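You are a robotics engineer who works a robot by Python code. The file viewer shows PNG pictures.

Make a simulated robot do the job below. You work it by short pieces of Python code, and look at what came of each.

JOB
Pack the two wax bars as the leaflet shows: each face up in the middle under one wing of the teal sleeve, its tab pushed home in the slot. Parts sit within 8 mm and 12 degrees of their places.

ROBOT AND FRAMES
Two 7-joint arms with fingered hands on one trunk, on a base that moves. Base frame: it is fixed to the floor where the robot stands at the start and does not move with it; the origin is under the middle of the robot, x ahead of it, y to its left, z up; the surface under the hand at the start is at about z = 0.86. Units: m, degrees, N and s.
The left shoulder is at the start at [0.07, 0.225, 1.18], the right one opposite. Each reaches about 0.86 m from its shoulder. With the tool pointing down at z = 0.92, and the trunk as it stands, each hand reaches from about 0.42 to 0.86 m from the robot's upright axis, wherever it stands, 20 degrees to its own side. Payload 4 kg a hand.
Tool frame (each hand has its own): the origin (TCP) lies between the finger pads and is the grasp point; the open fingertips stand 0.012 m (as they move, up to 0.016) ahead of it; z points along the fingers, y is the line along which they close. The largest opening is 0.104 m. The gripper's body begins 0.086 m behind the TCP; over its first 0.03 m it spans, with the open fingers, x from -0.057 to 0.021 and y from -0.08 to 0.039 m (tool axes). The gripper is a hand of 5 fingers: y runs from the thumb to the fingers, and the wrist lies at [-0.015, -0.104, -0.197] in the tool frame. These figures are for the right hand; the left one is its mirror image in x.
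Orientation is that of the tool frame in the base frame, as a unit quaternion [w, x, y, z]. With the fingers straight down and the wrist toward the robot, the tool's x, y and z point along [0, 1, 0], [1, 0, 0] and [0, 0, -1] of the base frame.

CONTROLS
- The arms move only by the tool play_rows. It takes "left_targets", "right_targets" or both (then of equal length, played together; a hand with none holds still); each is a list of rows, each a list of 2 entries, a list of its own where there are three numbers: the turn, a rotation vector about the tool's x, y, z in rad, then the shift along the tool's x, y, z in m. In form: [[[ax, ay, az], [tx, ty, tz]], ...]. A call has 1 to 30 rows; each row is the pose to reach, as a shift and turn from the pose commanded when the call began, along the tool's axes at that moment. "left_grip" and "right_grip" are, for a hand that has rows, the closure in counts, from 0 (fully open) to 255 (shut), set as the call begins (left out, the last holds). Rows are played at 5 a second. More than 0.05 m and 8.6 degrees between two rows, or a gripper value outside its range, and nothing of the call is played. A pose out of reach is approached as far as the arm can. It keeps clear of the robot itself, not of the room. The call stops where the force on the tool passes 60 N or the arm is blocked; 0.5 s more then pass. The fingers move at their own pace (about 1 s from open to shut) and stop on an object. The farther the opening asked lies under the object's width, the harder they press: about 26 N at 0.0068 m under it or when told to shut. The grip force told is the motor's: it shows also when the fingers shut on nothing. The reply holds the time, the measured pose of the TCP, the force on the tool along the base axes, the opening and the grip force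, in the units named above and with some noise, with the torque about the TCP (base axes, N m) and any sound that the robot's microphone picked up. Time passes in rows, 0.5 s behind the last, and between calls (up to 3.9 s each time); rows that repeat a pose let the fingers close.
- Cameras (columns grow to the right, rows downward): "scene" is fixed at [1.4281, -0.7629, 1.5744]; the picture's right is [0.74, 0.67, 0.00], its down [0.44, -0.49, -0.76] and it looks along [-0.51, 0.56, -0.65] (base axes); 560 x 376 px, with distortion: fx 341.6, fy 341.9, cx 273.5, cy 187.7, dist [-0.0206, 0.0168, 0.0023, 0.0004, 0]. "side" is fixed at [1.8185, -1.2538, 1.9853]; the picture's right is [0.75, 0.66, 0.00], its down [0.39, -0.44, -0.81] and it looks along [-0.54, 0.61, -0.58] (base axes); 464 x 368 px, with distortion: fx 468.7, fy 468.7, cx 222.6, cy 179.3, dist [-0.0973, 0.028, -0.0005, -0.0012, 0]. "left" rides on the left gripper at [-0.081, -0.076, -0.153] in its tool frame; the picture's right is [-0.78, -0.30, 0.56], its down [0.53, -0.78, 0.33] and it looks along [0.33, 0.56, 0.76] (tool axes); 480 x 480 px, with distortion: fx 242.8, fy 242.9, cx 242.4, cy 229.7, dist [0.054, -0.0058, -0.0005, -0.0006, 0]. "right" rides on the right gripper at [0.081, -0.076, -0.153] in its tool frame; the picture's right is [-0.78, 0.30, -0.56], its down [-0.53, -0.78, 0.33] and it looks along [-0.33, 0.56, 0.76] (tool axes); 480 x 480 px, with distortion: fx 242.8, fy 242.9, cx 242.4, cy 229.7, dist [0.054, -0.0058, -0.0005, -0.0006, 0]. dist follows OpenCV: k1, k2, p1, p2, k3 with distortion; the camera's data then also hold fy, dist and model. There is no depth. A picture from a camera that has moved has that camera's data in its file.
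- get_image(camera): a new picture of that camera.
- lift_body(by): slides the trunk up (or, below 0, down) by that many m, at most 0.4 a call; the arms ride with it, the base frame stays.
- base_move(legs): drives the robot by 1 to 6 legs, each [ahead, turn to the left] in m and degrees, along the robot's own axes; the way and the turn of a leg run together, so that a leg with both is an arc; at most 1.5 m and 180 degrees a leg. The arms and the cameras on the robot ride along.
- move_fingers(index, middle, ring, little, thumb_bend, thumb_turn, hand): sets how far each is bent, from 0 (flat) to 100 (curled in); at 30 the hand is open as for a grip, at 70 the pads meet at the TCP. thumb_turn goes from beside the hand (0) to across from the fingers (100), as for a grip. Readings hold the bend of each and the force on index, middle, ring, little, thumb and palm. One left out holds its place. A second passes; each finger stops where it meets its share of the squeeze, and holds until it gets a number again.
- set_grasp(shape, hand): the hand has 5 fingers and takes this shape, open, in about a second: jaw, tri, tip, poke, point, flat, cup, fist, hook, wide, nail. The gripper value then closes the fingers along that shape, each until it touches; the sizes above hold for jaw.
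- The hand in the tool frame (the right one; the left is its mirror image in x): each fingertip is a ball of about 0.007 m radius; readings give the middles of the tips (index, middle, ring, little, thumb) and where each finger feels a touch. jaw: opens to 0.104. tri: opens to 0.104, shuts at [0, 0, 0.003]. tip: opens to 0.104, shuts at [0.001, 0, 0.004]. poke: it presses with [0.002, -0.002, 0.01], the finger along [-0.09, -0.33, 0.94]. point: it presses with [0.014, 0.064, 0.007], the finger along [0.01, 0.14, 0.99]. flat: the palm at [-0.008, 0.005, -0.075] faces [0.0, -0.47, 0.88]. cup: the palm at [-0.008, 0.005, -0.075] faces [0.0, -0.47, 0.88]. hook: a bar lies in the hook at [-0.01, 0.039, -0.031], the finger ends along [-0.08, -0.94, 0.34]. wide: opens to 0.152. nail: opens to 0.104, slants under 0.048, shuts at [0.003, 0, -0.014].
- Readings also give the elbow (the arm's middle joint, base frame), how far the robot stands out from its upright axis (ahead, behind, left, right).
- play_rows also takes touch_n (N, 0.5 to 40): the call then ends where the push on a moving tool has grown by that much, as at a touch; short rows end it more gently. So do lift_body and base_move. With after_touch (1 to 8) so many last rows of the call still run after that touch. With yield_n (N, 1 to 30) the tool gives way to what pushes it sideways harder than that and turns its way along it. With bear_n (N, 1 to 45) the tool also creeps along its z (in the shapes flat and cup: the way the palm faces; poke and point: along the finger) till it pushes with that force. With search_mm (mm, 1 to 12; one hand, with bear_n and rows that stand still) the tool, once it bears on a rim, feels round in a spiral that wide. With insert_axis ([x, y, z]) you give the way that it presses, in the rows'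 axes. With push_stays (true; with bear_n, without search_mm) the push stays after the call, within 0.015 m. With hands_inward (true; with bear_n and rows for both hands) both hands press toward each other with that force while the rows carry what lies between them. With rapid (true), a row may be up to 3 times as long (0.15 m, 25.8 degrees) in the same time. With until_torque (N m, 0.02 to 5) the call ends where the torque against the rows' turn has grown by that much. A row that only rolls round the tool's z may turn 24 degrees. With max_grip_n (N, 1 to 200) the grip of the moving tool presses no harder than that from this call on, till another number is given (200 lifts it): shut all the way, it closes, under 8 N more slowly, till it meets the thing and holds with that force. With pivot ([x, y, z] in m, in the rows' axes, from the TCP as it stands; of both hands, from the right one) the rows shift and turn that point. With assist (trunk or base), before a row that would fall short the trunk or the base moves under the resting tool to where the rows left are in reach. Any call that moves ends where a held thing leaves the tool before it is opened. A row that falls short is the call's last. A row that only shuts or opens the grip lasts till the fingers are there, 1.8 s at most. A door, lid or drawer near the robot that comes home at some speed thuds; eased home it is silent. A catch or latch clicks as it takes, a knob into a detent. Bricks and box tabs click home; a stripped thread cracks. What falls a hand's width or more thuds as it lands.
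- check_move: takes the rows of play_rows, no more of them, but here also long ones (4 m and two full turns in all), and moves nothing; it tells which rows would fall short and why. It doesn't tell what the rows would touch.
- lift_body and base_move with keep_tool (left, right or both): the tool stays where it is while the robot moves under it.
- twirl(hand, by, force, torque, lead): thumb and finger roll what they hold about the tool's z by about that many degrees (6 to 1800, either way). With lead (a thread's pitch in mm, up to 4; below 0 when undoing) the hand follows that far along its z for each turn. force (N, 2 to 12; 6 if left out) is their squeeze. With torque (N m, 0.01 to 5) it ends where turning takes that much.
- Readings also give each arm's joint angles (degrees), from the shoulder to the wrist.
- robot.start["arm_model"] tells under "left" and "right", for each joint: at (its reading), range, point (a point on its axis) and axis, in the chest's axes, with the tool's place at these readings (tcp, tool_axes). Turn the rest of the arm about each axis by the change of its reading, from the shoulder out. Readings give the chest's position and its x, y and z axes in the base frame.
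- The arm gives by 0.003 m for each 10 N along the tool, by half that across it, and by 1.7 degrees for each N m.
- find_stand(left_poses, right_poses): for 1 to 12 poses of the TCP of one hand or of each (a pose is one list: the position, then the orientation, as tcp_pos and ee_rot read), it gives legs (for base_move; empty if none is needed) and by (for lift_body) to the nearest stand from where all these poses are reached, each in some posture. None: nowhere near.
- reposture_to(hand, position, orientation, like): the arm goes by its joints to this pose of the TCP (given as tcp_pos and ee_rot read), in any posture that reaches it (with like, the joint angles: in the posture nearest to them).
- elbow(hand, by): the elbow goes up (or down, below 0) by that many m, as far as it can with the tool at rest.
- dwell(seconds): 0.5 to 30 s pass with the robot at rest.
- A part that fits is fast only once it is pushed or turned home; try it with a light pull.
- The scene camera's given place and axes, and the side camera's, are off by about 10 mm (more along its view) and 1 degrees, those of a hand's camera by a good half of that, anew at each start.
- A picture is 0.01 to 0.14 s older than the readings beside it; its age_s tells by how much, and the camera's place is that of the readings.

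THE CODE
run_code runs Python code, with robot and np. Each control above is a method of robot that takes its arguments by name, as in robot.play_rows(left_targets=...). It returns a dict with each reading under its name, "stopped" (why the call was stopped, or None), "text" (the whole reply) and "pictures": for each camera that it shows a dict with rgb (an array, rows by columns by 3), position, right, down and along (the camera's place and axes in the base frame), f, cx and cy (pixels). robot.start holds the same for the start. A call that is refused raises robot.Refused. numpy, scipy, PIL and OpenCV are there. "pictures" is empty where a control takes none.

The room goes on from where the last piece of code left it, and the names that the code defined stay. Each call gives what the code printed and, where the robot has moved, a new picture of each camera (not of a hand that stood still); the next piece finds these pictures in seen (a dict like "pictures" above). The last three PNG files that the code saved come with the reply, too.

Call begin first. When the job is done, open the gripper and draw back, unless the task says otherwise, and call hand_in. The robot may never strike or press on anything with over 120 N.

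Request:
begin()

```text
The code runs in /workdir/runs/start0.
time_s: 0.0
left_tcp_pos: [0.4667, 0.1901, 1.1263]
left_ee_rot: [0.001, 0.707, 0.707, 0.0]
left_contact_force: [0.6, 0.0, -0.5]
left_wrist_torque: [-0.01, 0.01, -0.01]
left_grip_width: 0.1039
left_grasp_force: 0.0
left_shape: jaw
left_bend: [30.0, 30.0, 30.0, 30.0, 30.0, 97.0]
left_finger forces: [0.0, 0.0, 0.0, 0.0, 0.0, 0.0]
left_fingertips: [[-0.0058, 0.0577, 0.0034], [0.0106, 0.0592, 0.004], [0.028, 0.0605, 0.0002], [0.0432, 0.057, -0.0189], [0.0, -0.0591, 0.0022]]
left_joint angles: [75.4, 43.9, -40.8, 126.1, 64.5, -115.2, 60.6]
left_elbow: [0.3136, 0.444, 1.1334]
right_tcp_pos: [0.5634, -0.2365, 1.0807]
right_ee_rot: [0.0, 0.707, 0.707, 0.0]
right_contact_force: [0.1, -0.6, 0.3]
right_wrist_torque: [0.0, 0.01, 0.03]
right_grip_width: 0.1033
right_grasp_force: 0.1
right_shape: jaw
right_bend: [30.0, 30.0, 30.0, 30.0, 30.0, 97.0]
right_finger forces: [0.1, 0.0, 0.0, 0.0, 0.0, 0.0]
right_fingertips: [[0.0055, 0.0577, 0.0025], [-0.0116, 0.0588, 0.0038], [-0.028, 0.0595, 0.0003], [-0.0428, 0.0567, -0.0191], [-0.0001, -0.0594, 0.0024]]
right_joint angles: [86.8, 54.4, -68.1, 109.7, 65.0, -86.4, 51.6]
right_elbow: [0.2785, -0.4822, 1.1758]
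trunk travel left (down, up): [-0.675, 0.265]
robot x, y, heading: [-0.0003, 0.0007, 0.2]
stands out: [0.639, 0.27, 0.522, 0.558]
chest position: [0.0009, 0.0001, 1.1796]
chest axes: [[1.0, 0.0, -0.0002], [0.0, 1.0, 0.0], [0.0002, 0.0, 1.0]]
at 0 s; pictures: scene, right, left, side
```

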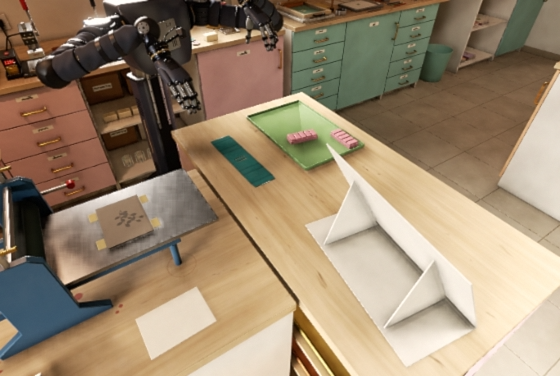

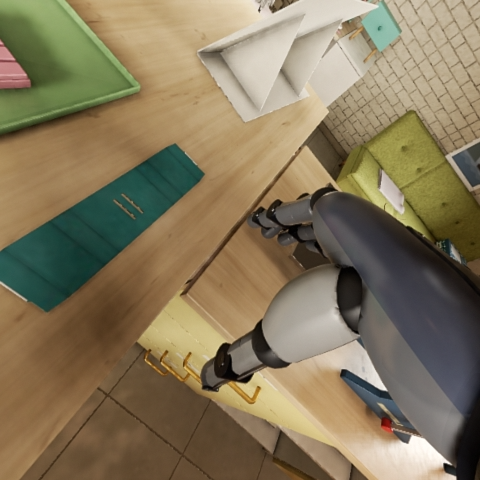

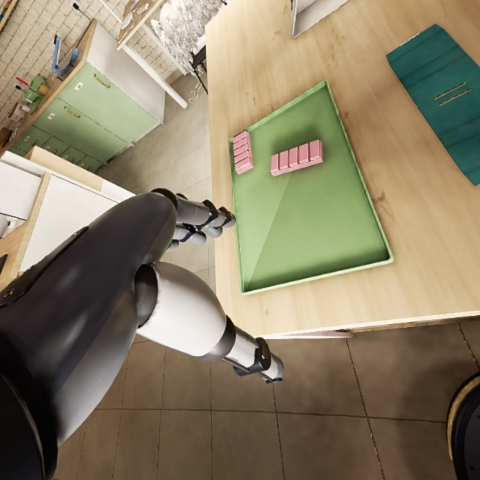

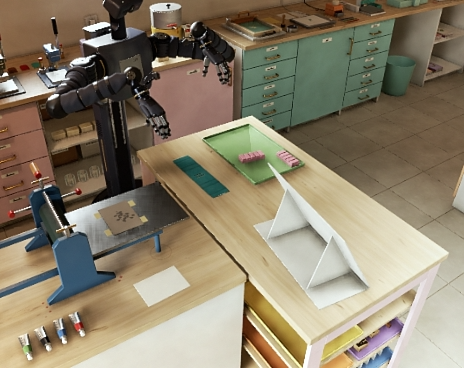

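```python
import numpy as np, cv2
from PIL import Image
print(robot.start.keys())
P=robot.start['pictures']
for k,v in P.items():
    print(k,{kk:(vv if kk!='rgb' else vv.shape) for kk,vv in v.items()})
def save(img,name,box=None,s=3):
    a=img
    if box is not None: a=a[box[1]:box[3],box[0]:box[2]]
    a=cv2.resize(a,None,fx=s,fy=s,interpolation=cv2.INTER_CUBIC)
    Image.fromarray(a).save(name)
save(P['scene']['rgb'],'a.png',(190,80,400,220),5)
save(P['right']['rgb'],'b.png',(0,120,240,330),4)
save(P['left']['rgb'],'c.png',(210,0,480,300),3)
print(robot.start['arm_model'])
```

```text
dict_keys(['stopped', 'text', 'time_s', 'left_tcp_pos', 'left_ee_rot', 'left_contact_force', 'left_wrist_torque', 'left_grip_width', 'left_grasp_force', 'left_shape', 'left_bend', 'left_finger forces', 'left_fingertips', 'left_joint angles', 'left_elbow', 'right_tcp_pos', 'right_ee_rot', 'right_contact_force', 'right_wrist_torque', 'right_grip_width', 'right_grasp_force', 'right_shape', 'right_bend', 'right_finger forces', 'right_fingertips', 'right_joint angles', 'right_elbow', 'trunk travel left (down, up)', 'robot x, y, heading', 'stands out', 'chest position', 'chest axes', 'pictures', 'arm_model'])
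scene {'position': array([ 1.4281, -0.7629,  1.5744]), 'right': array([0.7435, 0.6688, 0.    ]), 'down': array([ 0.4368, -0.4857, -0.7572]), 'along': array([-0.5064,  0.5629, -0.6532]), 'f': 341.6, 'cx': 273.5, 'cy': 187.7, 'fy': 341.9, 'dist': array([-0.0206,  0.0168,  0.0023,  0.0004,  0.    ]), 'model': 'radial', 'age_s': 0.05, 'rgb': (376, 560, 3)}
right {'position': array([ 0.4862, -0.1567,  1.2313]), 'right': array([ 0.2965, -0.7757,  0.5571]), 'down': array([-0.7774, -0.5349, -0.3309]), 'along': array([ 0.5546, -0.335 , -0.7617]), 'f': 242.8, 'cx': 242.4, 'cy': 229.7, 'fy': 242.9, 'dist': array([ 0.054 , -0.0058, -0.0005, -0.0006,  0.    ]), 'model': 'radial', 'age_s': 0.034, 'rgb': (480, 480, 3)}
left {'position': array([0.3912, 0.108 , 1.2789]), 'right': array([-0.2949, -0.777 , -0.5562]), 'down': array([-0.7775,  0.5335, -0.333 ]), 'along': array([ 0.5555,  0.3341, -0.7615]), 'f': 242.8, 'cx': 242.4, 'cy': 229.7, 'fy': 242.9, 'dist': array([ 0.054 , -0.0058, -0.0005, -0.0006,  0.    ]), 'model': 'radial', 'age_s': 0.013, 'rgb': (480, 480, 3)}
side {'position': array([ 1.8185, -1.2538,  1.9853]), 'right': array([0.7473, 0.6645, 0.    ]), 'down': array([ 0.3887, -0.4371, -0.8111]), 'along': array([-0.539 ,  0.6061, -0.5849]), 'f': 468.7, 'cx': 222.6, 'cy': 179.3, 'fy': 468.7, 'dist': array([-0.0973,  0.028 , -0.0005, -0.0012,  0.    ]), 'model': 'radial', 'age_s': 0.085, 'rgb': (368, 464, 3)}
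{'left': {'at': [75.37, 43.87, -40.82, 126.05, 64.51, -115.17, 60.64], 'range': [[-66.0, 170.0], [-23.0, 147.0], [-147.0, 147.0], [2.0, 144.0], [-164.0, 164.0], [-115.0, 115.0], [-172.0, 172.0]], 'point': [[0.0698, 0.155, 0.0001], [0.0698, 0.225, 0.0001], [0.1388, 0.2936, -0.0179], [0.3126, 0.4443, -0.0476], [0.341, 0.3717, 0.0169], [0.3617, 0.2054, 0.1448], [0.3948, 0.2054, 0.1009]], 'axis': [[0.0, -1.0, 0.0], [0.2524, 0.0, 0.9676], [-0.6976, -0.693, 0.182], [0.3425, -0.5456, -0.7649], [-0.0983, 0.7888, -0.6067], [-0.696, -0.4902, -0.5246], [-0.6019, 0.0, 0.7986]], 'slides': [False, False, False, False, False, False, False], 'tcp': [0.4662, 0.1904, -0.0525], 'tool_axes': [[0.0, 1.0, 0.0], [1.0, 0.0, 0.0001], [0.0001, 0.0, -1.0]]}, 'right': {'at': [86.83, 54.44, -68.09, 109.74, 65.03, -86.39, 51.65], 'range': [[-66.0, 170.0], [-23.0, 147.0], [-147.0, 147.0], [2.0, 144.0], [-164.0, 164.0], [-115.0, 115.0], [-172.0, 172.0]], 'point': [[0.0698, -0.155, 0.0001], [0.0698, -0.225, 0.0001], [0.1273, -0.3055, -0.0031], [0.2769, -0.4826, -0.0039], [0.3459, -0.4167, 0.0297], [0.4581, -0.2517, 0.0977], [0.4913, -0.2517, 0.0538]], 'axis': [[0.0, -1.0, 0.0], [-0.0552, 0.0, -0.9985], [0.5807, -0.8135, -0.0321], [-0.2519, -0.217, 0.9431], [0.5325, 0.7826, 0.3224], [0.6262, -0.6205, 0.4721], [0.602, -0.0001, -0.7985]], 'slides': [False, False, False, False, False, False, False], 'tcp': [0.5626, -0.2367, -0.0995], 'tool_axes': [[0.0001, 1.0, -0.0001], [1.0, -0.0001, 0.0002], [0.0002, -0.0001, -1.0]]}}
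at 0 s; pictures: a.png, b.png, c.png
```

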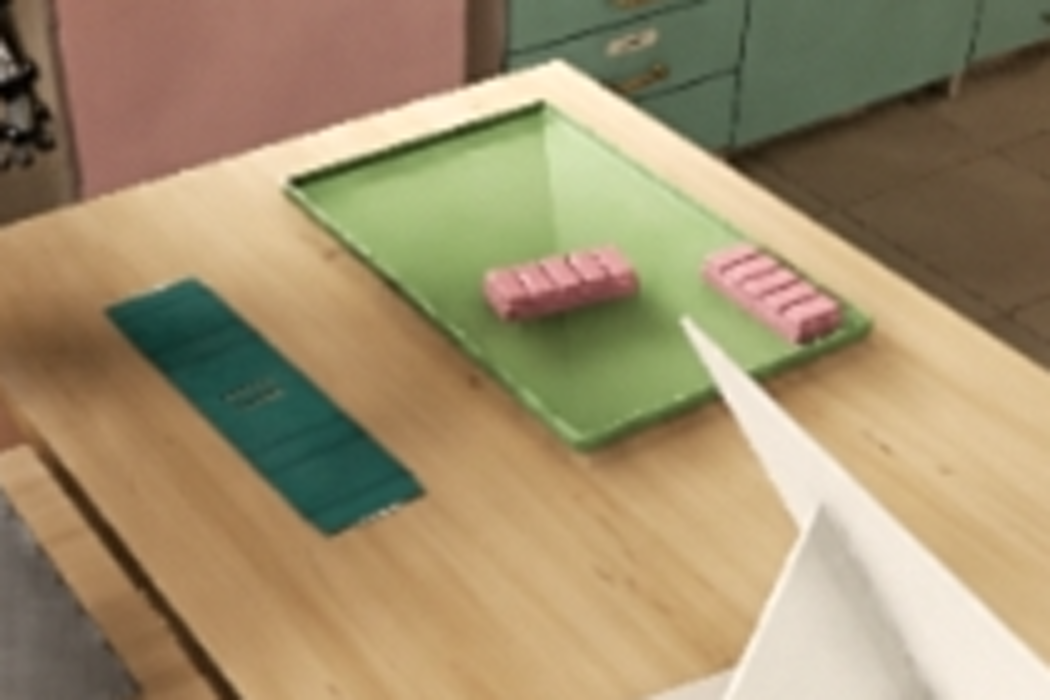

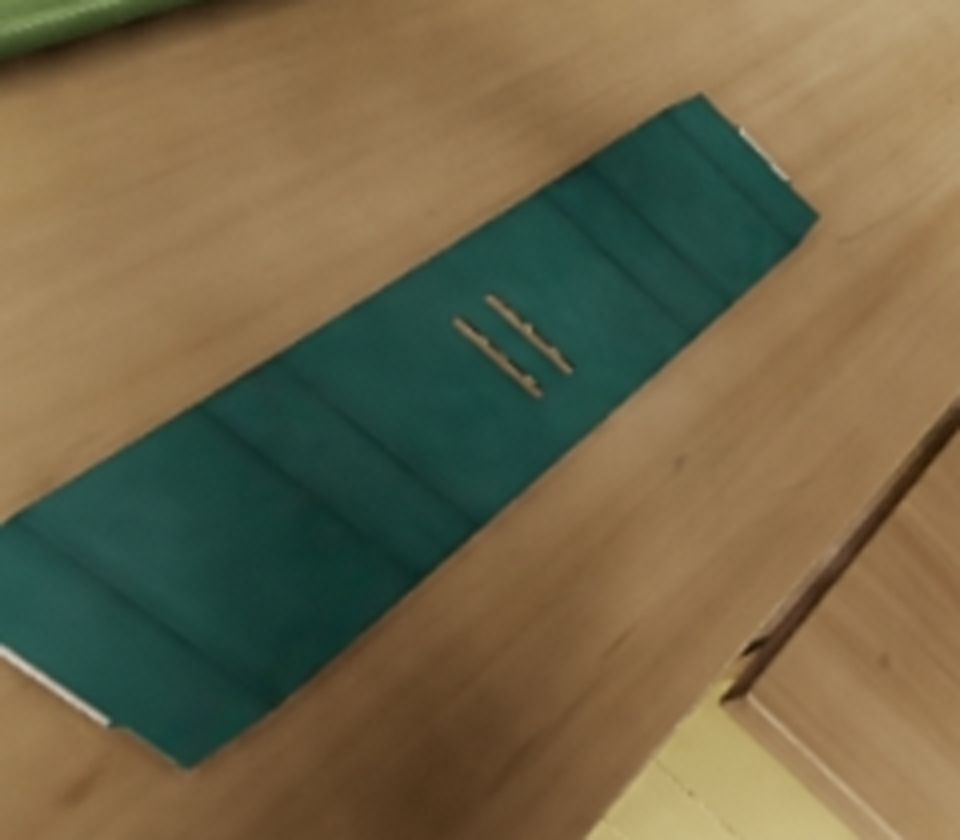

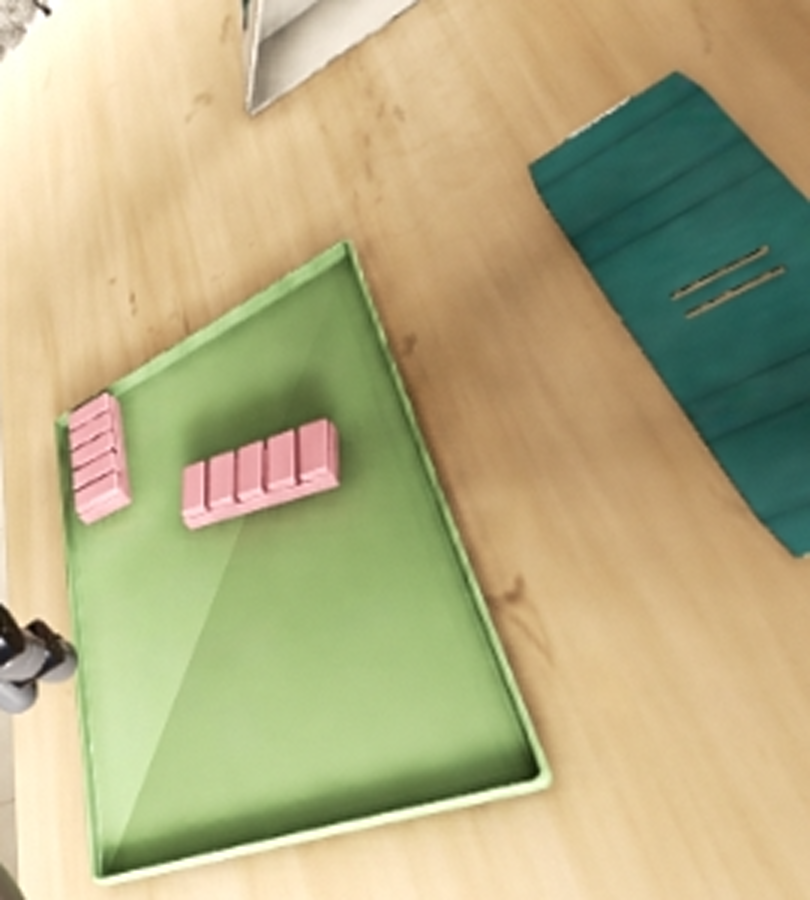

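```python
from scipy.spatial.transform import Rotation as Rot
def K(c): return np.array([[c['f'],0,c['cx']],[0,c.get('fy',c['f']),c['cy']],[0,0,1.]])
def Rc(c): return np.array([c['right'],c['down'],c['along']]).T
def ray(c,u,v):
    p=cv2.undistortPoints(np.array([[[u,v]]],float),K(c),np.array(c['dist'],float))[0,0]
    d=Rc(c)@np.array([p[0],p[1],1.]); return np.array(c['position'],float),d/np.linalg.norm(d)
def hit(c,u,v,z=0.86):
    o,d=ray(c,u,v); return o+d*(z-o[2])/d[2]
def proj(c,p):
    p=np.atleast_2d(np.array(p,float)); q=(p-c['position'])@Rc(c)
    r,_=cv2.projectPoints(q,np.zeros(3),np.zeros(3),K(c),np.array(c['dist'],float)); return r[:,0]
def tri(obs):
    A=np.zeros((3,3));b=np.zeros(3);rs=[]
    for c,u,v in obs:
        o,d=ray(c,u,v);M=np.eye(3)-np.outer(d,d);A+=M;b+=M@o;rs.append((o,d))
    p=np.linalg.solve(A,b)
    return p,[np.linalg.norm(np.cross(p-o,d)) for o,d in rs]
np.set_printoptions(precision=4,suppress=True,linewidth=160)
S=P['scene'];R_=P['right'];L_=P['left']
for n,uv in dict(sl1=(211.4,142.4),sl2=(228,136),sl3=(275,178.4),sl4=(255,186.6),tr1=(247,117),tr2=(298.6,100),tr3=(364.5,145),tr4=(306.5,169),st1=(306,225),st2=(407,366),st3=(475,327),t1=(172,132),t2=(301,92),t3=(298,305)).items():
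    print(n,hit(S,*uv))
for n,uv in dict(a=(175,143.5),b=(204.5,174),c=(47,312),s1=(114,200),s2=(135,219),s3=(122,194),s4=(143,213),st=(197,52),st2=(245,121)).items(): print('R',n,hit(R_,*uv))
for n,uv in dict(a=(386.5,56),b=(436,24),s1=(434,99),s2=(465.5,83),s3=(439,105),s4=(471,90),st=(293,37),b1=(271,155),b2=(321,140)).items(): print('L',n,hit(L_,*uv))
save(P['scene']['rgb'],'a.png',(280,130,500,376),4)
save(P['side']['rgb'],'b.png',(230,150,400,330),5)
save(P['right']['rgb'],'c.png',(180,0,400,140),4)
```

```text
sl1 [ 0.5234 -0.1093  0.86  ]
sl2 [ 0.5368 -0.0368  0.86  ]
sl3 [ 0.8465 -0.109   0.86  ]
sl4 [ 0.8264 -0.183   0.86  ]
tr1 [0.4855 0.1176 0.86  ]
tr2 [0.549 0.386 0.86 ]
tr3 [0.964  0.2637 0.86  ]
tr4 [0.8927 0.001  0.86  ]
st1 [ 1.0513 -0.206   0.86  ]
st2 [ 1.4369 -0.3736  0.86  ]
st3 [ 1.5111 -0.198   0.86  ]
t1 [ 0.3488 -0.1649  0.86  ]
t2 [0.5051 0.4588 0.86  ]
t3 [ 1.1908 -0.4153  0.86  ]
R a [ 0.8331 -0.1262  0.86  ]
R b [ 0.8158 -0.2011  0.86  ]
R c [ 0.5061 -0.1304  0.86  ]
R s1 [ 0.6674 -0.1079  0.86  ]
R s2 [ 0.658  -0.1463  0.86  ]
R s3 [ 0.6828 -0.1109  0.86  ]
R s4 [ 0.6737 -0.1506  0.86  ]
R st [ 1.1096 -0.0465  0.86  ]
R st2 [ 1.0358 -0.2216  0.86  ]
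L a [ 0.8452 -0.1268  0.86  ]
L b [ 0.8286 -0.2033  0.86  ]
L s1 [ 0.6949 -0.1119  0.86  ]
L s2 [ 0.686  -0.1502  0.86  ]
L s3 [ 0.6795 -0.1089  0.86  ]
L s4 [ 0.6695 -0.1459  0.86  ]
L st [ 1.132  -0.0498  0.86  ]
L b1 [0.8296 0.1542 0.86  ]
L b2 [0.7726 0.0522 0.86  ]
at 0 s; pictures: a.png, b.png, c.png
```

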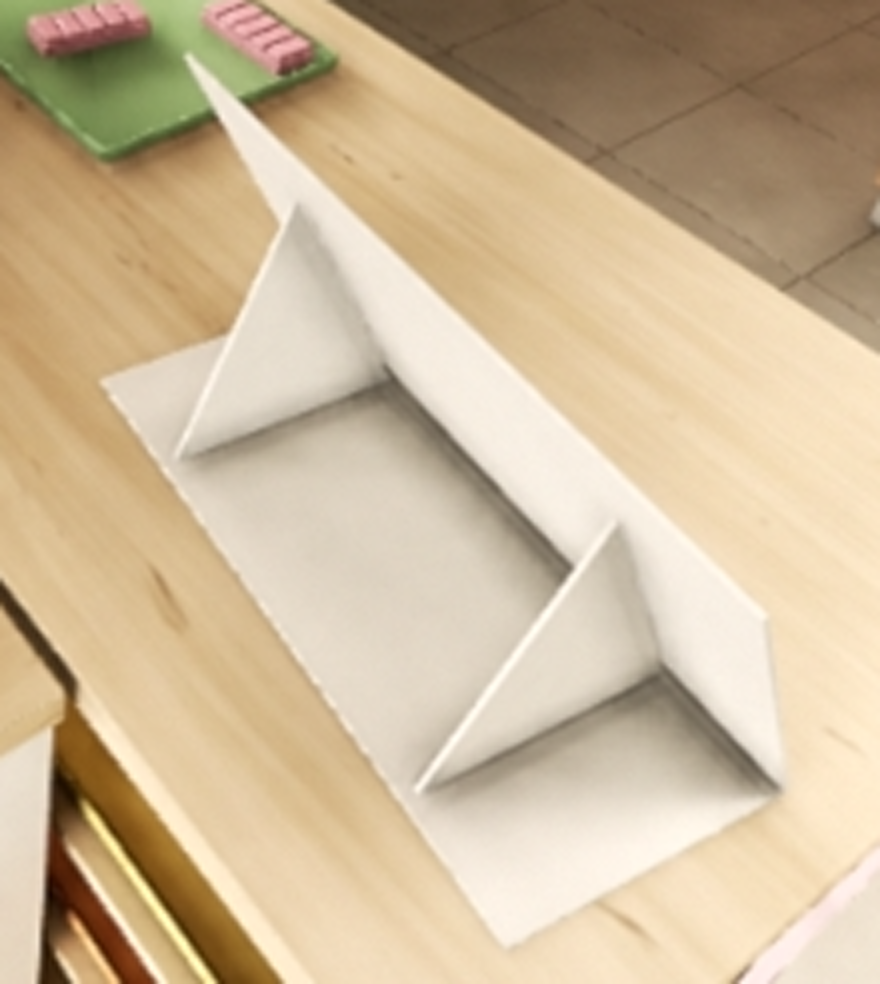

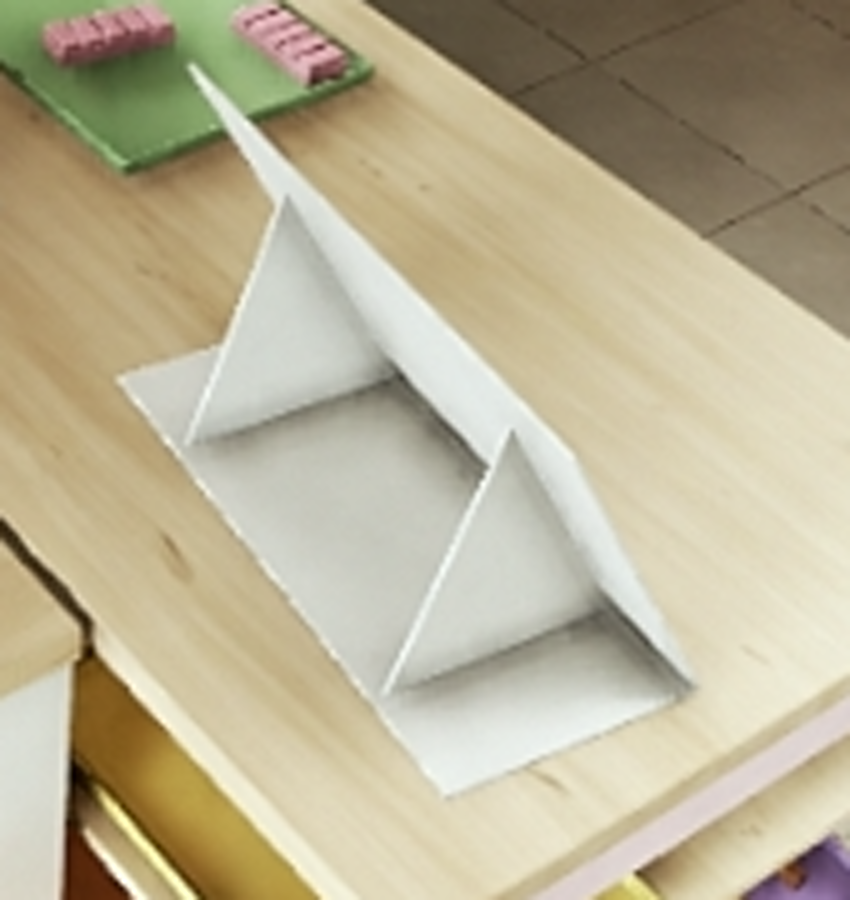

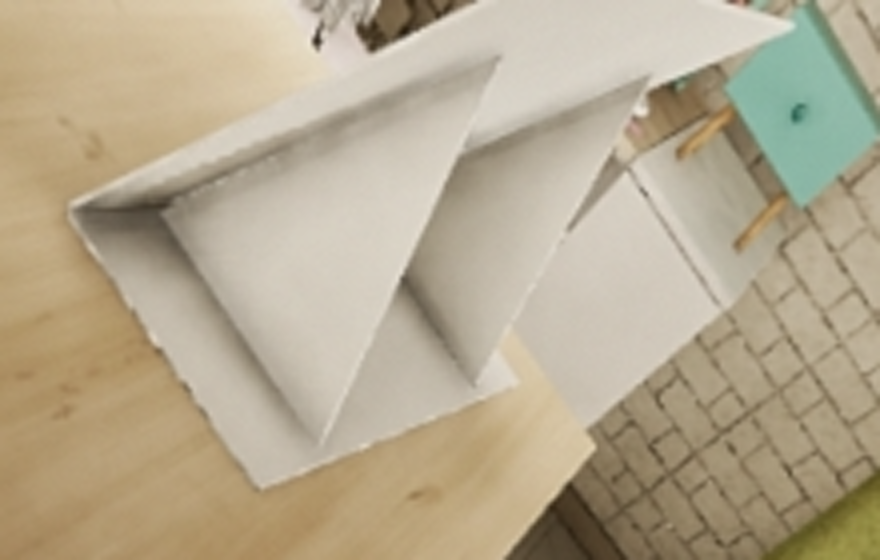

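```python
SD=P['side']
for n,uv in dict(g1=(336,110),g2=(412,84),bin=(432,82),w1=(499,186),w2=(560,222),pink=(284,100)).items(): print(n,hit(S,*uv,z=0))
for n,uv in dict(w1=(499,176),w2=(560,82),t2=(301,92),t4=(560,258)).items(): print(n,hit(S,*uv,z=0.86))
for n,uv in dict(g1=(290,130),g2=(380,100),bin=(397,95),w1=(453,208)).items(): print('side',n,hit(SD,*uv,z=0))
for n,uv in dict(t1=(138,152),t2=(252,116),t3=(448,254),t4=(312,342)).items(): print('side',n,hit(SD,*uv))
for n,uv in dict(a=(163,122),b=(95,170),c=(187,106),d=(20,300)).items(): print('left',n,hit(L_,*uv,z=0))
save(P['scene']['rgb'],'a.png',None,2.5)
save(P['side']['rgb'],'b.png',None,2.5)
save(P['left']['rgb'],'c.png',None,2)
```

```text
g1 [-0.1107  1.8461  0.    ]
g2 [0.1709 2.9088 0.    ]
bin [0.3124 3.1106 0.    ]
w1 [1.3899 1.6875 0.    ]
w2 [1.7813 1.5681 0.    ]
pink [-0.6187  1.6705  0.    ]
w1 [1.3956 0.4049 0.86  ]
w2 [1.401  1.4331 0.86  ]
t2 [0.5051 0.4588 0.86  ]
t4 [1.613  0.1445 0.86  ]
side g1 [-0.0589  1.7208  0.    ]
side g2 [0.2553 2.7884 0.    ]
side bin [ 0.3313  3.0107 -0.    ]
side w1 [1.3885 1.5986 0.    ]
side t1 [ 0.3594 -0.1833  0.86  ]
side t2 [0.5286 0.4208 0.86  ]
side t3 [1.6519 0.0989 0.86  ]
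side t4 [ 1.4866 -0.5035  0.86  ]
left a [3.2846 1.1353 0.    ]
left b [3.7311 2.5372 0.    ]
left c [3.1425 0.7643 0.    ]
left d [2.484  4.1823 0.    ]
at 0 s; pictures: a.png, b.png, c.png
```

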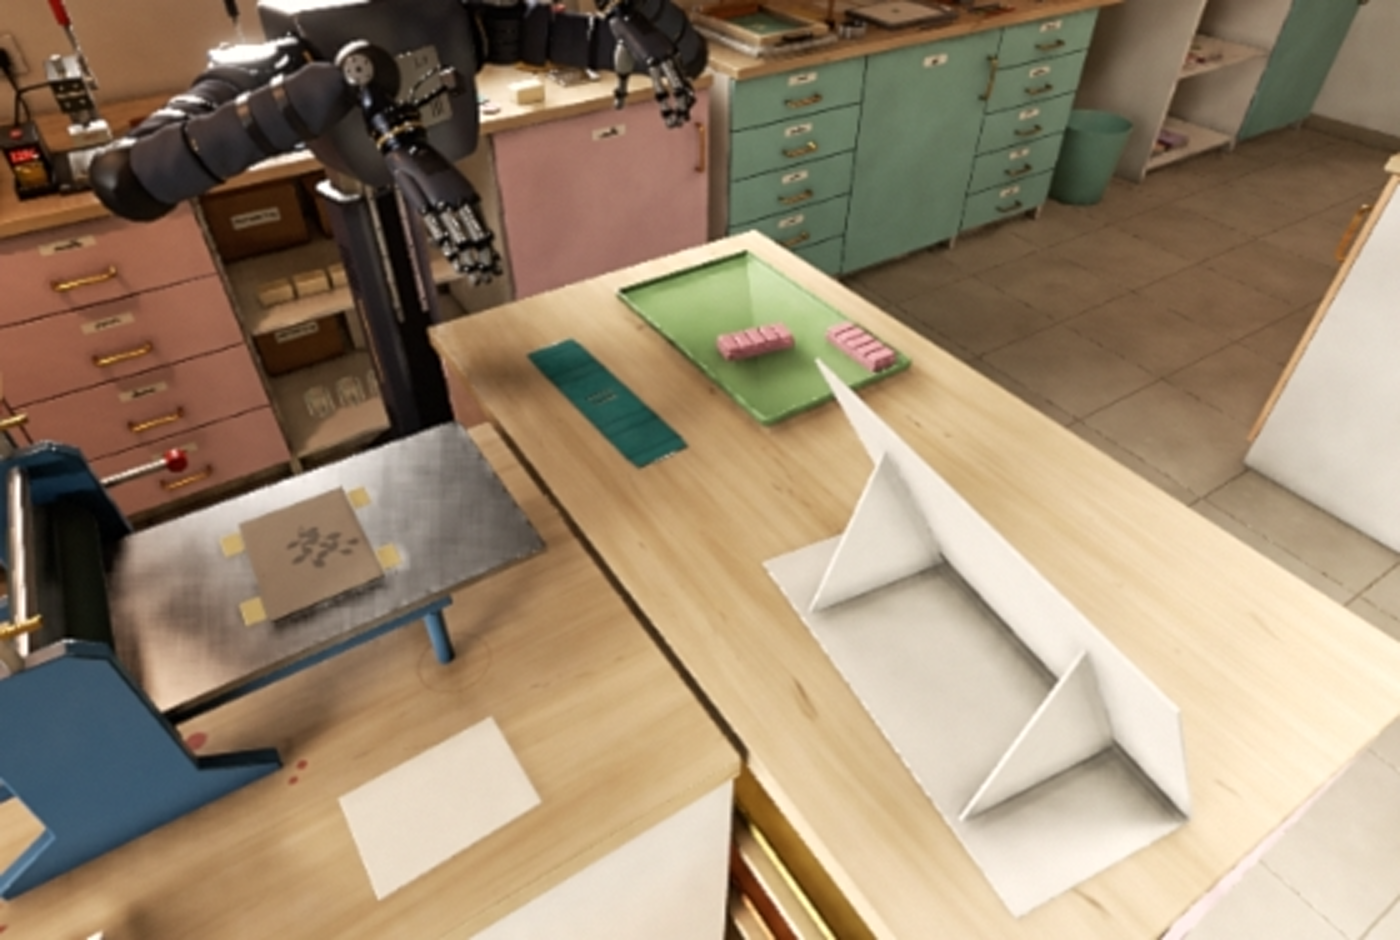

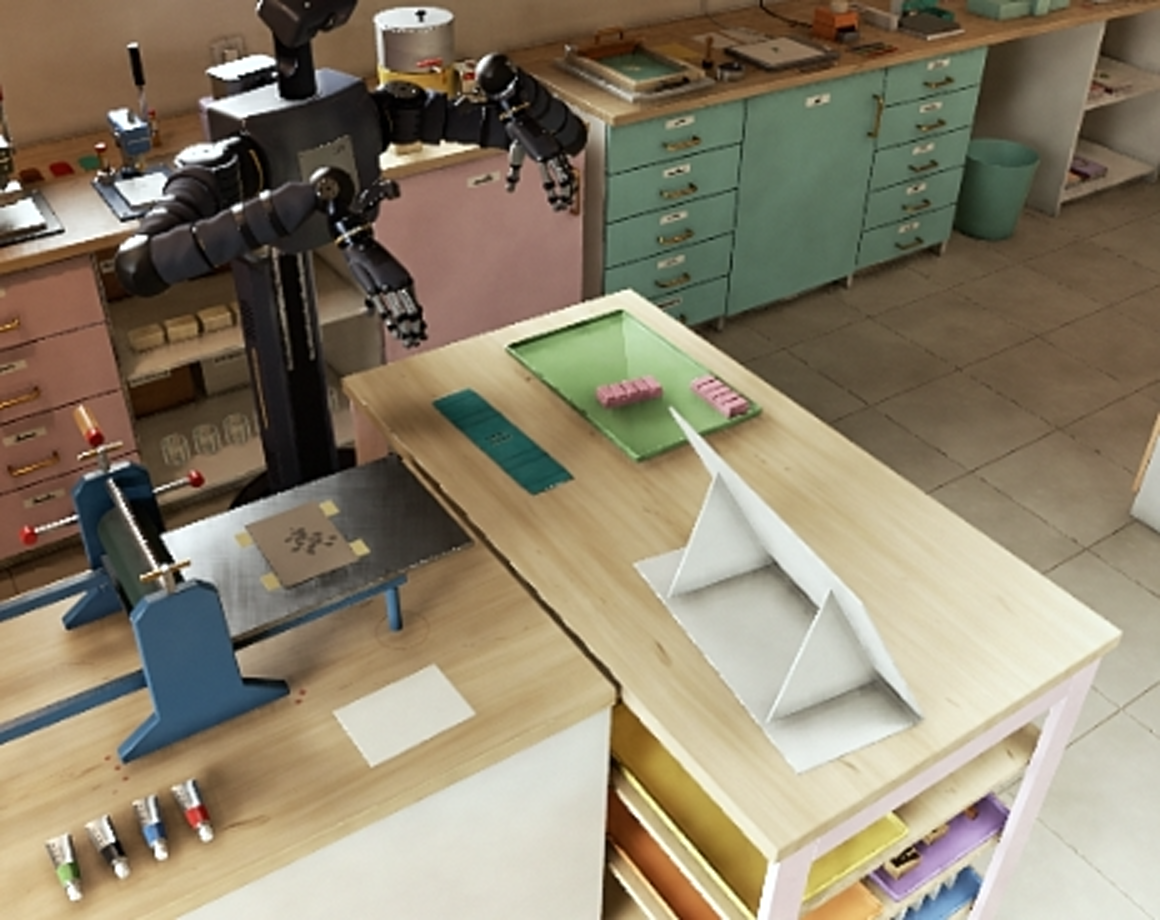

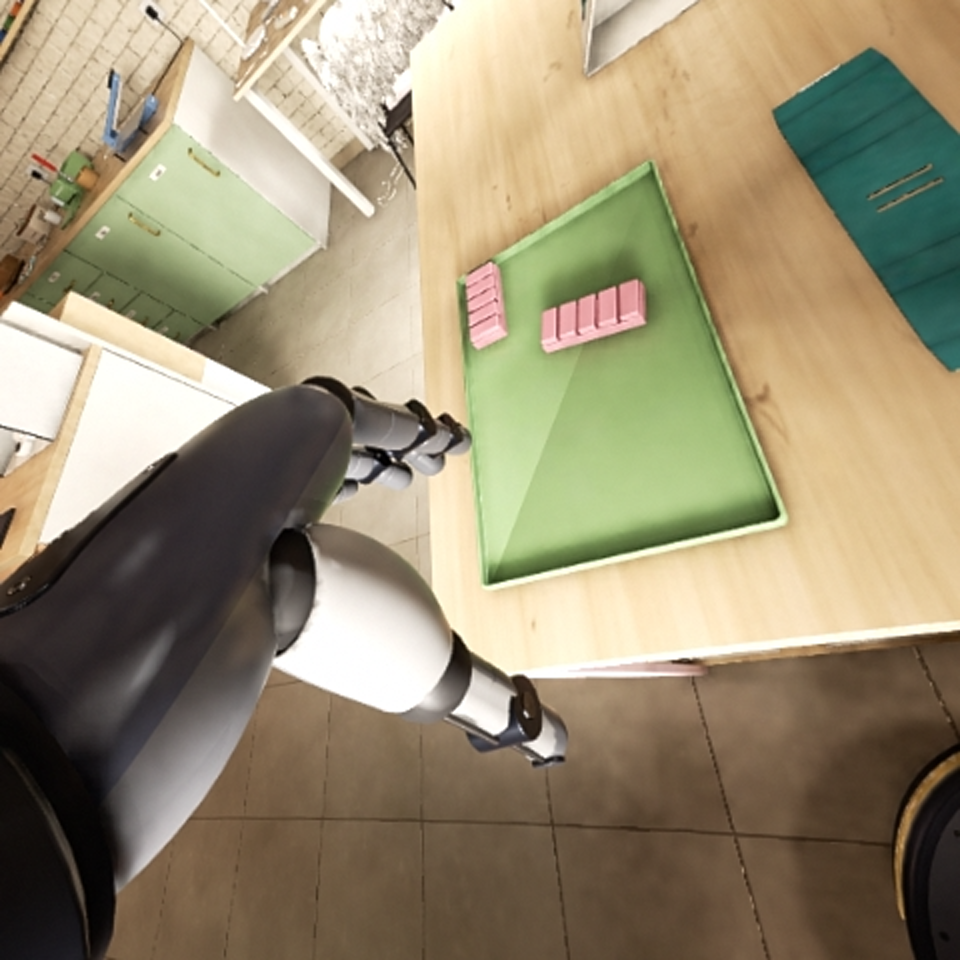

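```python
last=robot.start
def q2R(q): return Rot.from_quat([q[1],q[2],q[3],q[0]]).as_matrix()
def R2q(R):
    q=Rot.from_matrix(R).as_quat(); return [float(q[3]),float(q[0]),float(q[1]),float(q[2])]
def upd(r):
    global last
    last=r; return r
def brief(r,hands=('left','right')):
    print('t',r['time_s'],'stopped',r['stopped'],'base',r.get('robot x, y, heading'))
    for h in hands:
        print(' ',h,r[h+'_tcp_pos'],r[h+'_ee_rot'],'F',r[h+'_contact_force'],'w',r[h+'_grip_width'],'gf',r[h+'_grasp_force'])
r=upd(robot.lift_body(by=0.08)); brief(r)
r=upd(robot.base_move(legs=[[0,74],[0.5,0]])); print(r['text'])
```

```text
t 1.6 stopped None base [-0.0003, 0.0007, 0.2]
  left [0.4669, 0.1908, 1.2074] [0.0, 0.707, 0.707, 0.0] F [-0.1, 1.0, -0.5] w 0.1039 gf 0.1
  right [0.5631, -0.2368, 1.1585] [0.0, 0.707, 0.707, 0.0] F [-0.4, 0.1, -0.7] w 0.1033 gf 0.1
time_s: 8.1
left_tcp_pos: [0.0853, 0.9777, 1.2069]
left_ee_rot: [0.001, 0.14, 0.99, -0.001]
left_contact_force: [-0.7, 0.5, 0.1]
left_wrist_torque: [0.01, 0.0, 0.03]
left_grip_width: 0.1039
left_grasp_force: 0.1
left_shape: jaw
left_bend: [30.0, 30.0, 30.0, 30.0, 30.0, 97.0]
left_finger forces: [0.1, 0.0, 0.0, 0.1, 0.0, 0.1]
left_fingertips: [[-0.0058, 0.0577, 0.0034], [0.0106, 0.0592, 0.004], [0.028, 0.0605, 0.0002], [0.0432, 0.057, -0.0189], [0.0, -0.0591, 0.0022]]
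left_joint angles: [75.2, 43.7, -40.5, 126.0, 64.4, -115.4, 60.5]
left_elbow: [-0.2009, 0.8989, 1.2112]
right_tcp_pos: [0.5225, 0.9521, 1.1589]
right_ee_rot: [0.0, 0.14, 0.99, -0.001]
right_contact_force: [-0.6, 0.3, 0.6]
right_wrist_torque: [-0.02, -0.02, 0.01]
right_grip_width: 0.1033
right_grasp_force: 0.0
right_shape: jaw
right_bend: [30.0, 30.0, 30.0, 30.0, 30.0, 97.0]
right_finger forces: [0.0, 0.1, 0.0, 0.0, 0.0, 0.0]
right_fingertips: [[0.0055, 0.0577, 0.0025], [-0.0116, 0.0588, 0.0038], [-0.028, 0.0595, 0.0003], [-0.0428, 0.0567, -0.0191], [-0.0001, -0.0594, 0.0024]]
right_joint angles: [86.7, 54.4, -67.9, 109.8, 65.0, -86.4, 51.6]
right_elbow: [0.6788, 0.6079, 1.2579]
trunk travel left (down, up): [-0.755, 0.185]
robot x, y, heading: [0.1424, 0.4745, 74.2]
stands out: [0.64, 0.27, 0.521, 0.558]
chest position: [0.1386, 0.4762, 1.2613]
chest axes: [[0.2765, 0.961, -0.0011], [-0.961, 0.2765, 0.0001], [0.0004, 0.0011, 1.0]]
at 8 s; pictures: scene, right, left, side
```

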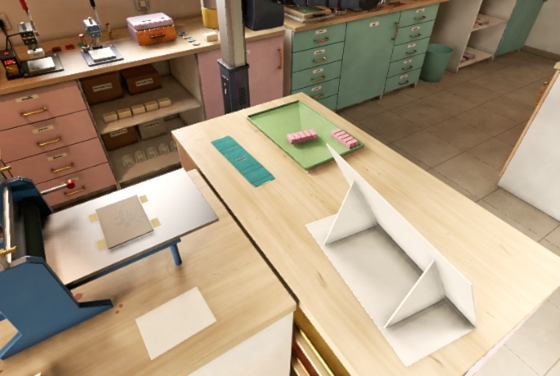

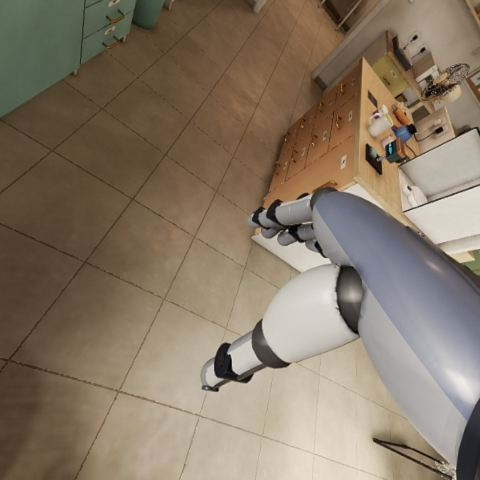

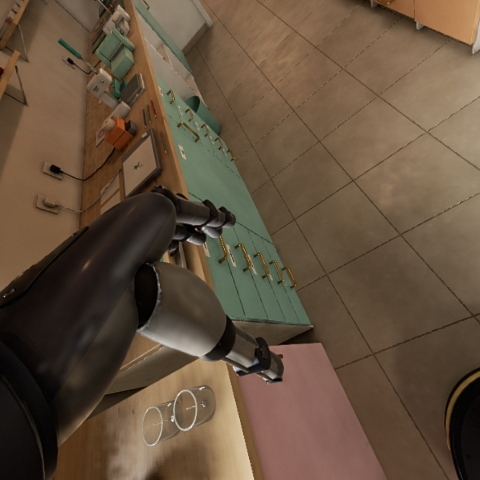

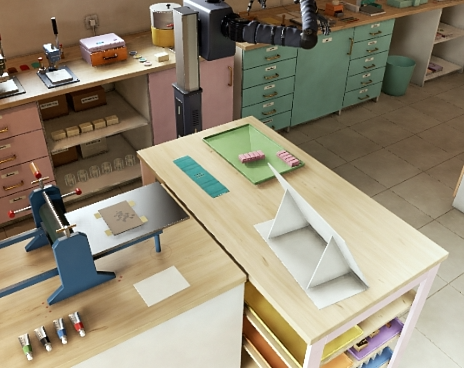

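```python
c=seen['left']
for uv in [(313,326),(235,160),(322,343),(386,478)]: print(hit(c,*uv,z=0))
c=seen['right']
for uv in [(251,238),(297,270),(275,160)]: print(hit(c,*uv,z=0))
r=upd(robot.base_move(legs=[[0.15,0],[0.55,-90],[0.35,0]])); brief(r)
```

```text
[-0.1969  1.1995  0.    ]
[0.1832 2.577  0.    ]
[-0.2156  1.1151  0.    ]
[-0.3455  0.652   0.    ]
[1.3183 1.621  0.    ]
[1.7681 1.4876 0.    ]
[1.5292 2.4638 0.    ]
t 15.3 stopped None base [0.9534, 0.7747, -14.8]
  left [1.4498, 0.8421, 1.2087] [0.001, 0.791, 0.612, 0.001] F [0.2, 0.4, 0.5] w 0.1039 gf 0.0
  right [1.4337, 0.4028, 1.1607] [0.001, 0.792, 0.611, 0.001] F [-0.2, 0.0, -0.8] w 0.1038 gf 0.1
at 15 s; pictures: scene, right, left, side
```

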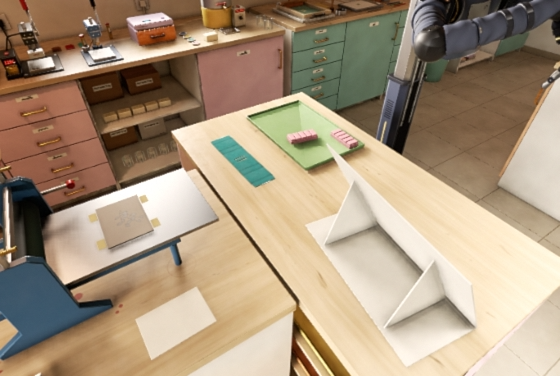

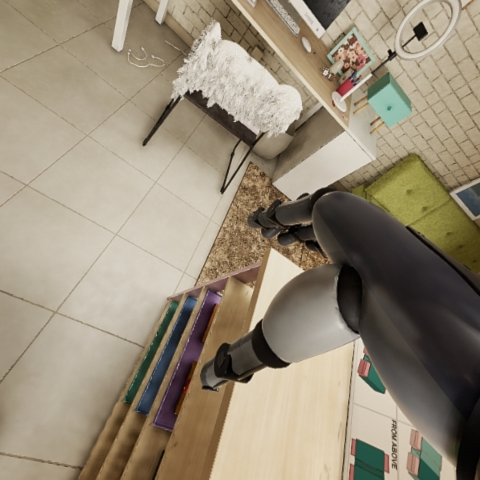

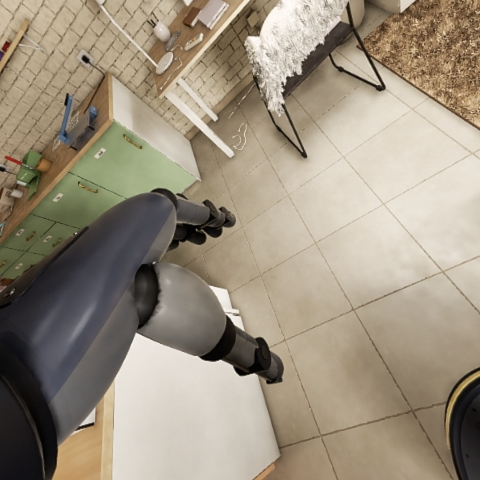

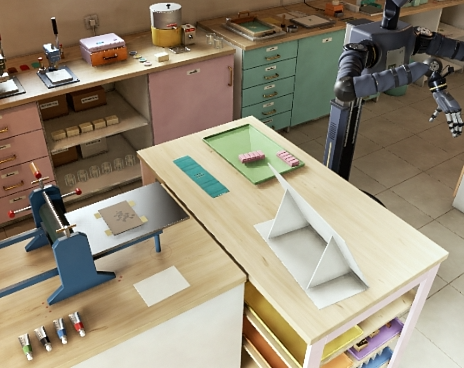

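```python
def pose(h,r=None):
    r=r or last
    return np.array(r[h+'_tcp_pos'],float),q2R(r[h+'_ee_rot'])
CAM={'right':dict(p=np.array([0.081,-0.076,-0.153])),'left':dict(p=np.array([-0.081,-0.076,-0.153]))}
for h in CAM:
    p,R=pose(h,robot.start); M=R.T@Rc(P[h]); U,_,Vt=np.linalg.svd(M); CAM[h]['R']=U@Vt
def mkrows(p0,R0,wps,step=0.03,ang=6.0):
    rows=[];pa,Ra=p0,R0
    for p,R in wps:
        p=np.array(p,float)
        rv=Rot.from_matrix(Ra.T@R).as_rotvec()
        n=max(1,int(np.ceil(max(np.linalg.norm(p-pa)/step,np.degrees(np.linalg.norm(rv))/ang))))
        for i in range(1,n+1):
            pi=pa+(p-pa)*i/n; Ri=Ra@Rot.from_rotvec(rv*i/n).as_matrix()
            rows.append((pi,Ri))
        pa,Ra=p,R
    return rows
def rel(p0,R0,rows):
    return [[Rot.from_matrix(R0.T@R).as_rotvec().tolist(),(R0.T@(p-p0)).tolist()] for p,R in rows]
def chk(h,p,R):
    p0,R0=pose(h); rows=mkrows(p0,R0,[(p,R)],step=0.1,ang=20)
    r=robot.check_move(**{h+'_targets':rel(p0,R0,rows)}); return r['text']
def goto(h,p,R=None,step=0.03,ang=6.0,grip=None,via=None,**kw):
    p0,R0=pose(h)
    if R is None: R=R0
    rows=mkrows(p0,R0,(via or [])+[(p,R)],step,ang)
    while rows:
        ch,rows=rows[:30],rows[30:]
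        a={h+'_targets':rel(p0,R0,ch)}
        if grip is not None: a[h+'_grip']=int(grip)
        r=upd(robot.play_rows(**a,**kw))
        if r['stopped']: print('STOPPED',r['stopped']); break
        p0,R0=ch[-1]
    return r
def lookpose(h,cpos,target,uv,roll_up):
    # tool pose so that camera is at cpos, target appears at uv, picture-up ~ roll_up
    c=P[h]; d=np.array([(uv[0]-c['cx'])/c['f'],(uv[1]-c['cy'])/c['f'],1.]); d/=np.linalg.norm(d)
    t=np.array(target)-np.array(cpos); t/=np.linalg.norm(t)
    Rm,_=Rot.align_vectors([t,np.array(roll_up,float)],[d,[0,-1,0]],weights=[1000,1])
    Rcw=Rm.as_matrix(); Rt=Rcw@CAM[h]['R'].T
    return np.array(cpos)-Rt@CAM[h]['p'],Rt
r=upd(robot.base_move(legs=[[0.42,0],[0,-75]])); brief(r)
```

```text
t 21.2 stopped None base [1.3586, 0.6718, -89.2]
  left [1.554, 0.2045, 1.2087] [0.001, 1.0, 0.006, 0.0] F [0.7, -1.0, 0.1] w 0.1039 gf 0.0
  right [1.1272, 0.1042, 1.16] [0.0, 1.0, 0.006, 0.0] F [0.1, -0.4, -0.2] w 0.1038 gf 0.1
at 21 s; pictures: scene, right, left, side
```

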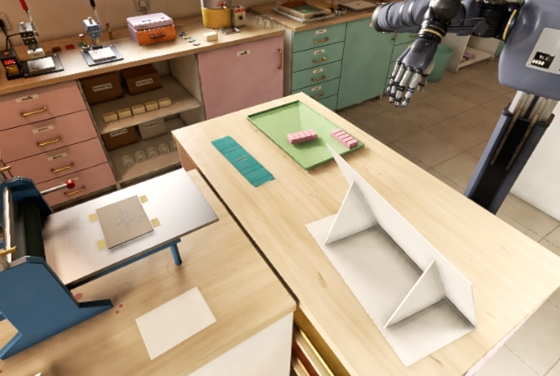

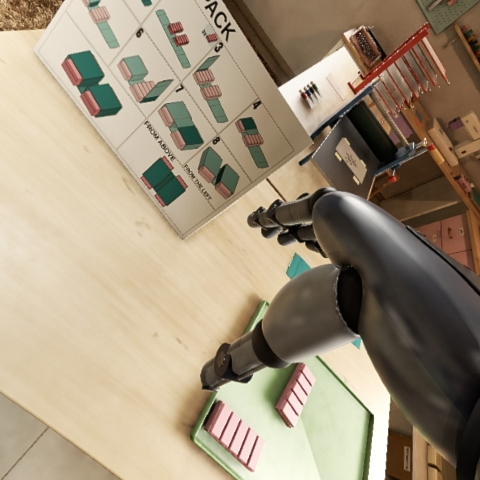

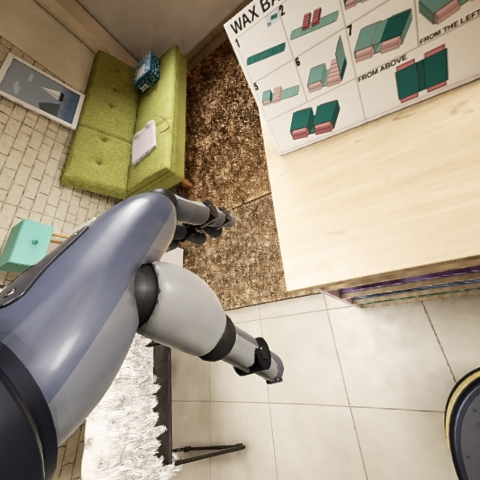

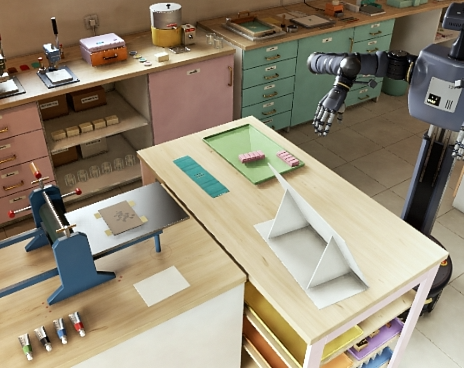

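```python
cR=seen['right'];cL=seen['left']
bl=hit(cR,34,50); br=hit(cR,182,238); print(bl,br,hit(cL,281,154))
print(tri([(cR,310,140),(S,327,143.5),(SD,268,162.5)]))
print(tri([(cL,224,25),(S,471,284),(SD,344.5,241)]))
ctr=np.array([1.275,-0.165,0.975]); nrm=np.array([0.37,0.87,0.33]); nrm/=np.linalg.norm(nrm)
for d in (0.34,):
  for up in ([0,0,1],[-0.4,0,1],[0.4,0,1]):
    cp=ctr+nrm*d+np.array([0,0,0.06])
    p,R=lookpose('left',cp,ctr,(310,140),up); print(cp,p,R.T); print(chk('left',p,R))
```

```text
[ 1.5206 -0.2099  0.86  ] [ 1.1311 -0.0444  0.86  ] [ 1.5075 -0.2205  0.86  ]
(array([ 1.0712, -0.1805,  1.123 ]), [np.float64(0.0033761226977626273), np.float64(0.007202682494630733), np.float64(0.005682425560400311)])
(array([ 1.4542, -0.348 ,  1.1248]), [np.float64(0.0008134788968452904), np.float64(0.005618300717661229), np.float64(0.005774305771216085)])
[1.4006 0.1304 1.147 ] [1.4096 0.0238 0.9912] [[ 0.8953 -0.0352 -0.444 ]
 [ 0.054  -0.9809  0.1866]
 [-0.4421 -0.1911 -0.8764]]
every row is in reach
left fingertips at the last pose, as now bent (base frame): [[1.405, -0.033, 1.001], [1.419, -0.034, 0.992], [1.436, -0.035, 0.989], [1.458, -0.029, 0.998], [1.404, 0.082, 0.977]]
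[1.4006 0.1304 1.147 ] [1.4327 0.0015 1.0125] [[ 0.9606 -0.2361 -0.1466]
 [-0.1865 -0.9388  0.2897]
 [-0.2061 -0.251  -0.9458]]
every row is in reach
left fingertips at the last pose, as now bent (base frame): [[1.414, -0.051, 1.026], [1.43, -0.057, 1.023], [1.447, -0.061, 1.024], [1.466, -0.057, 1.039], [1.442, 0.057, 0.992]]
[1.4006 0.1304 1.147 ] [1.3724 0.0459 0.9803] [[ 0.6743  0.212  -0.7073]
 [ 0.2828 -0.959  -0.0179]
 [-0.6821 -0.1879 -0.7067]]
every row is in reach
left fingertips at the last pose, as now bent (base frame): [[1.381, -0.01, 0.98], [1.392, -0.008, 0.967], [1.407, -0.005, 0.958], [1.429, 0.005, 0.961], [1.353, 0.103, 0.979]]
at 21 s; pictures: scene, side
```

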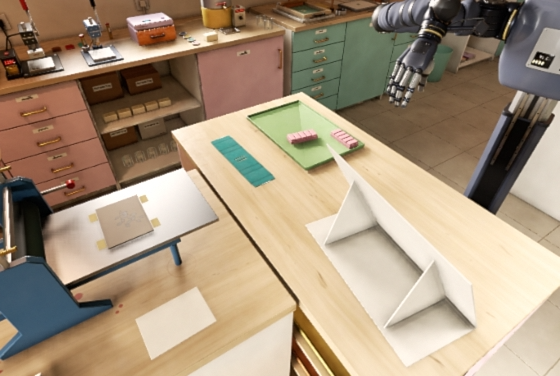

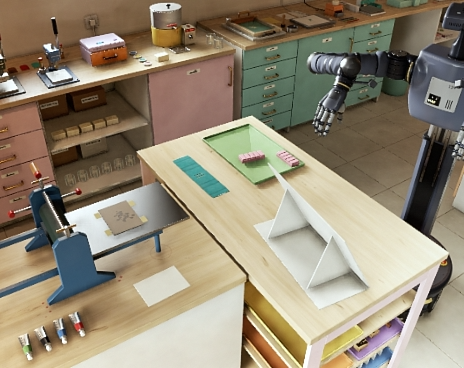

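```python
BL=np.array([1.515,-0.215,0.86]);BR=np.array([1.131,-0.044,0.86]);TL=np.array([1.454,-0.348,1.124])
ctr=(BR+TL)/2; ex=(BR-BL)/np.linalg.norm(BR-BL); ey=(TL-BL); ey-=ex*(ey@ex); ey/=np.linalg.norm(ey); nrm=np.cross(ex,ey); print(ctr,nrm)
cp=ctr+nrm*0.33
p,R=lookpose('left',cp,ctr,(300,150),[-0.3,0,1]); print(cp,p,(p-ctr)@nrm); print(chk('left',p,R))
r=goto('left',p,R); brief(r)
def rectify(c,o,ex,ey,w,h,res):
    nx,ny=int(w/res),int(h/res)
    X,Y=np.meshgrid((np.arange(nx)+.5)*res-w/2,h/2-(np.arange(ny)+.5)*res)
    pts=np.array(o)+X.reshape(-1,1)*np.array(ex)+Y.reshape(-1,1)*np.array(ey)
    q=(pts-c['position'])@Rc(c); x=q[:,0]/q[:,2]; y=q[:,1]/q[:,2]; r2=x*x+y*y
    k1,k2,p1,p2,k3=c['dist']; f=1+k1*r2+k2*r2*r2
    xd=x*f+2*p1*x*y+p2*(r2+2*x*x); yd=y*f+p1*(r2+2*y*y)+2*p2*x*y
    u=xd*c['f']+c['cx']; v=yd*c['fy']+c['cy']; bad=(q[:,2]<0.01)|(r2>3.5); u[bad]=-10
    return cv2.remap(c['rgb'],u.reshape(ny,nx).astype(np.float32),v.reshape(ny,nx).astype(np.float32),cv2.INTER_CUBIC)
def img(cam):
    r=robot.get_image(camera=cam); return r['pictures'][cam]
c=img('left')
Image.fromarray(rectify(c,ctr,ex,ey,0.48,0.36,0.0004)).save('a.png')
```

```text
[ 1.2925 -0.196   0.992 ] [0.3558 0.799  0.4847]
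[1.4099 0.0677 1.152 ] [ 1.427  -0.0564  1.0103] 0.16831788439095305
every row is in reach
left fingertips at the last pose, as now bent (base frame): [[1.409, -0.11, 1.023], [1.424, -0.115, 1.018], [1.441, -0.119, 1.018], [1.462, -0.116, 1.031], [1.435, 0.0, 0.991]]
t 24.2 stopped None base [1.3586, 0.6718, -89.2]
  left [1.427, -0.0539, 1.0063] [0.122, 0.977, -0.105, -0.14] F [-0.2, 0.4, 0.0] w 0.1039 gf 0.0
  right [1.1275, 0.1042, 1.1602] [0.0, 1.0, 0.006, 0.0] F [0.2, 0.0, -1.2] w 0.1038 gf 0.0
at 24 s; pictures: scene, left, side, a.png
```

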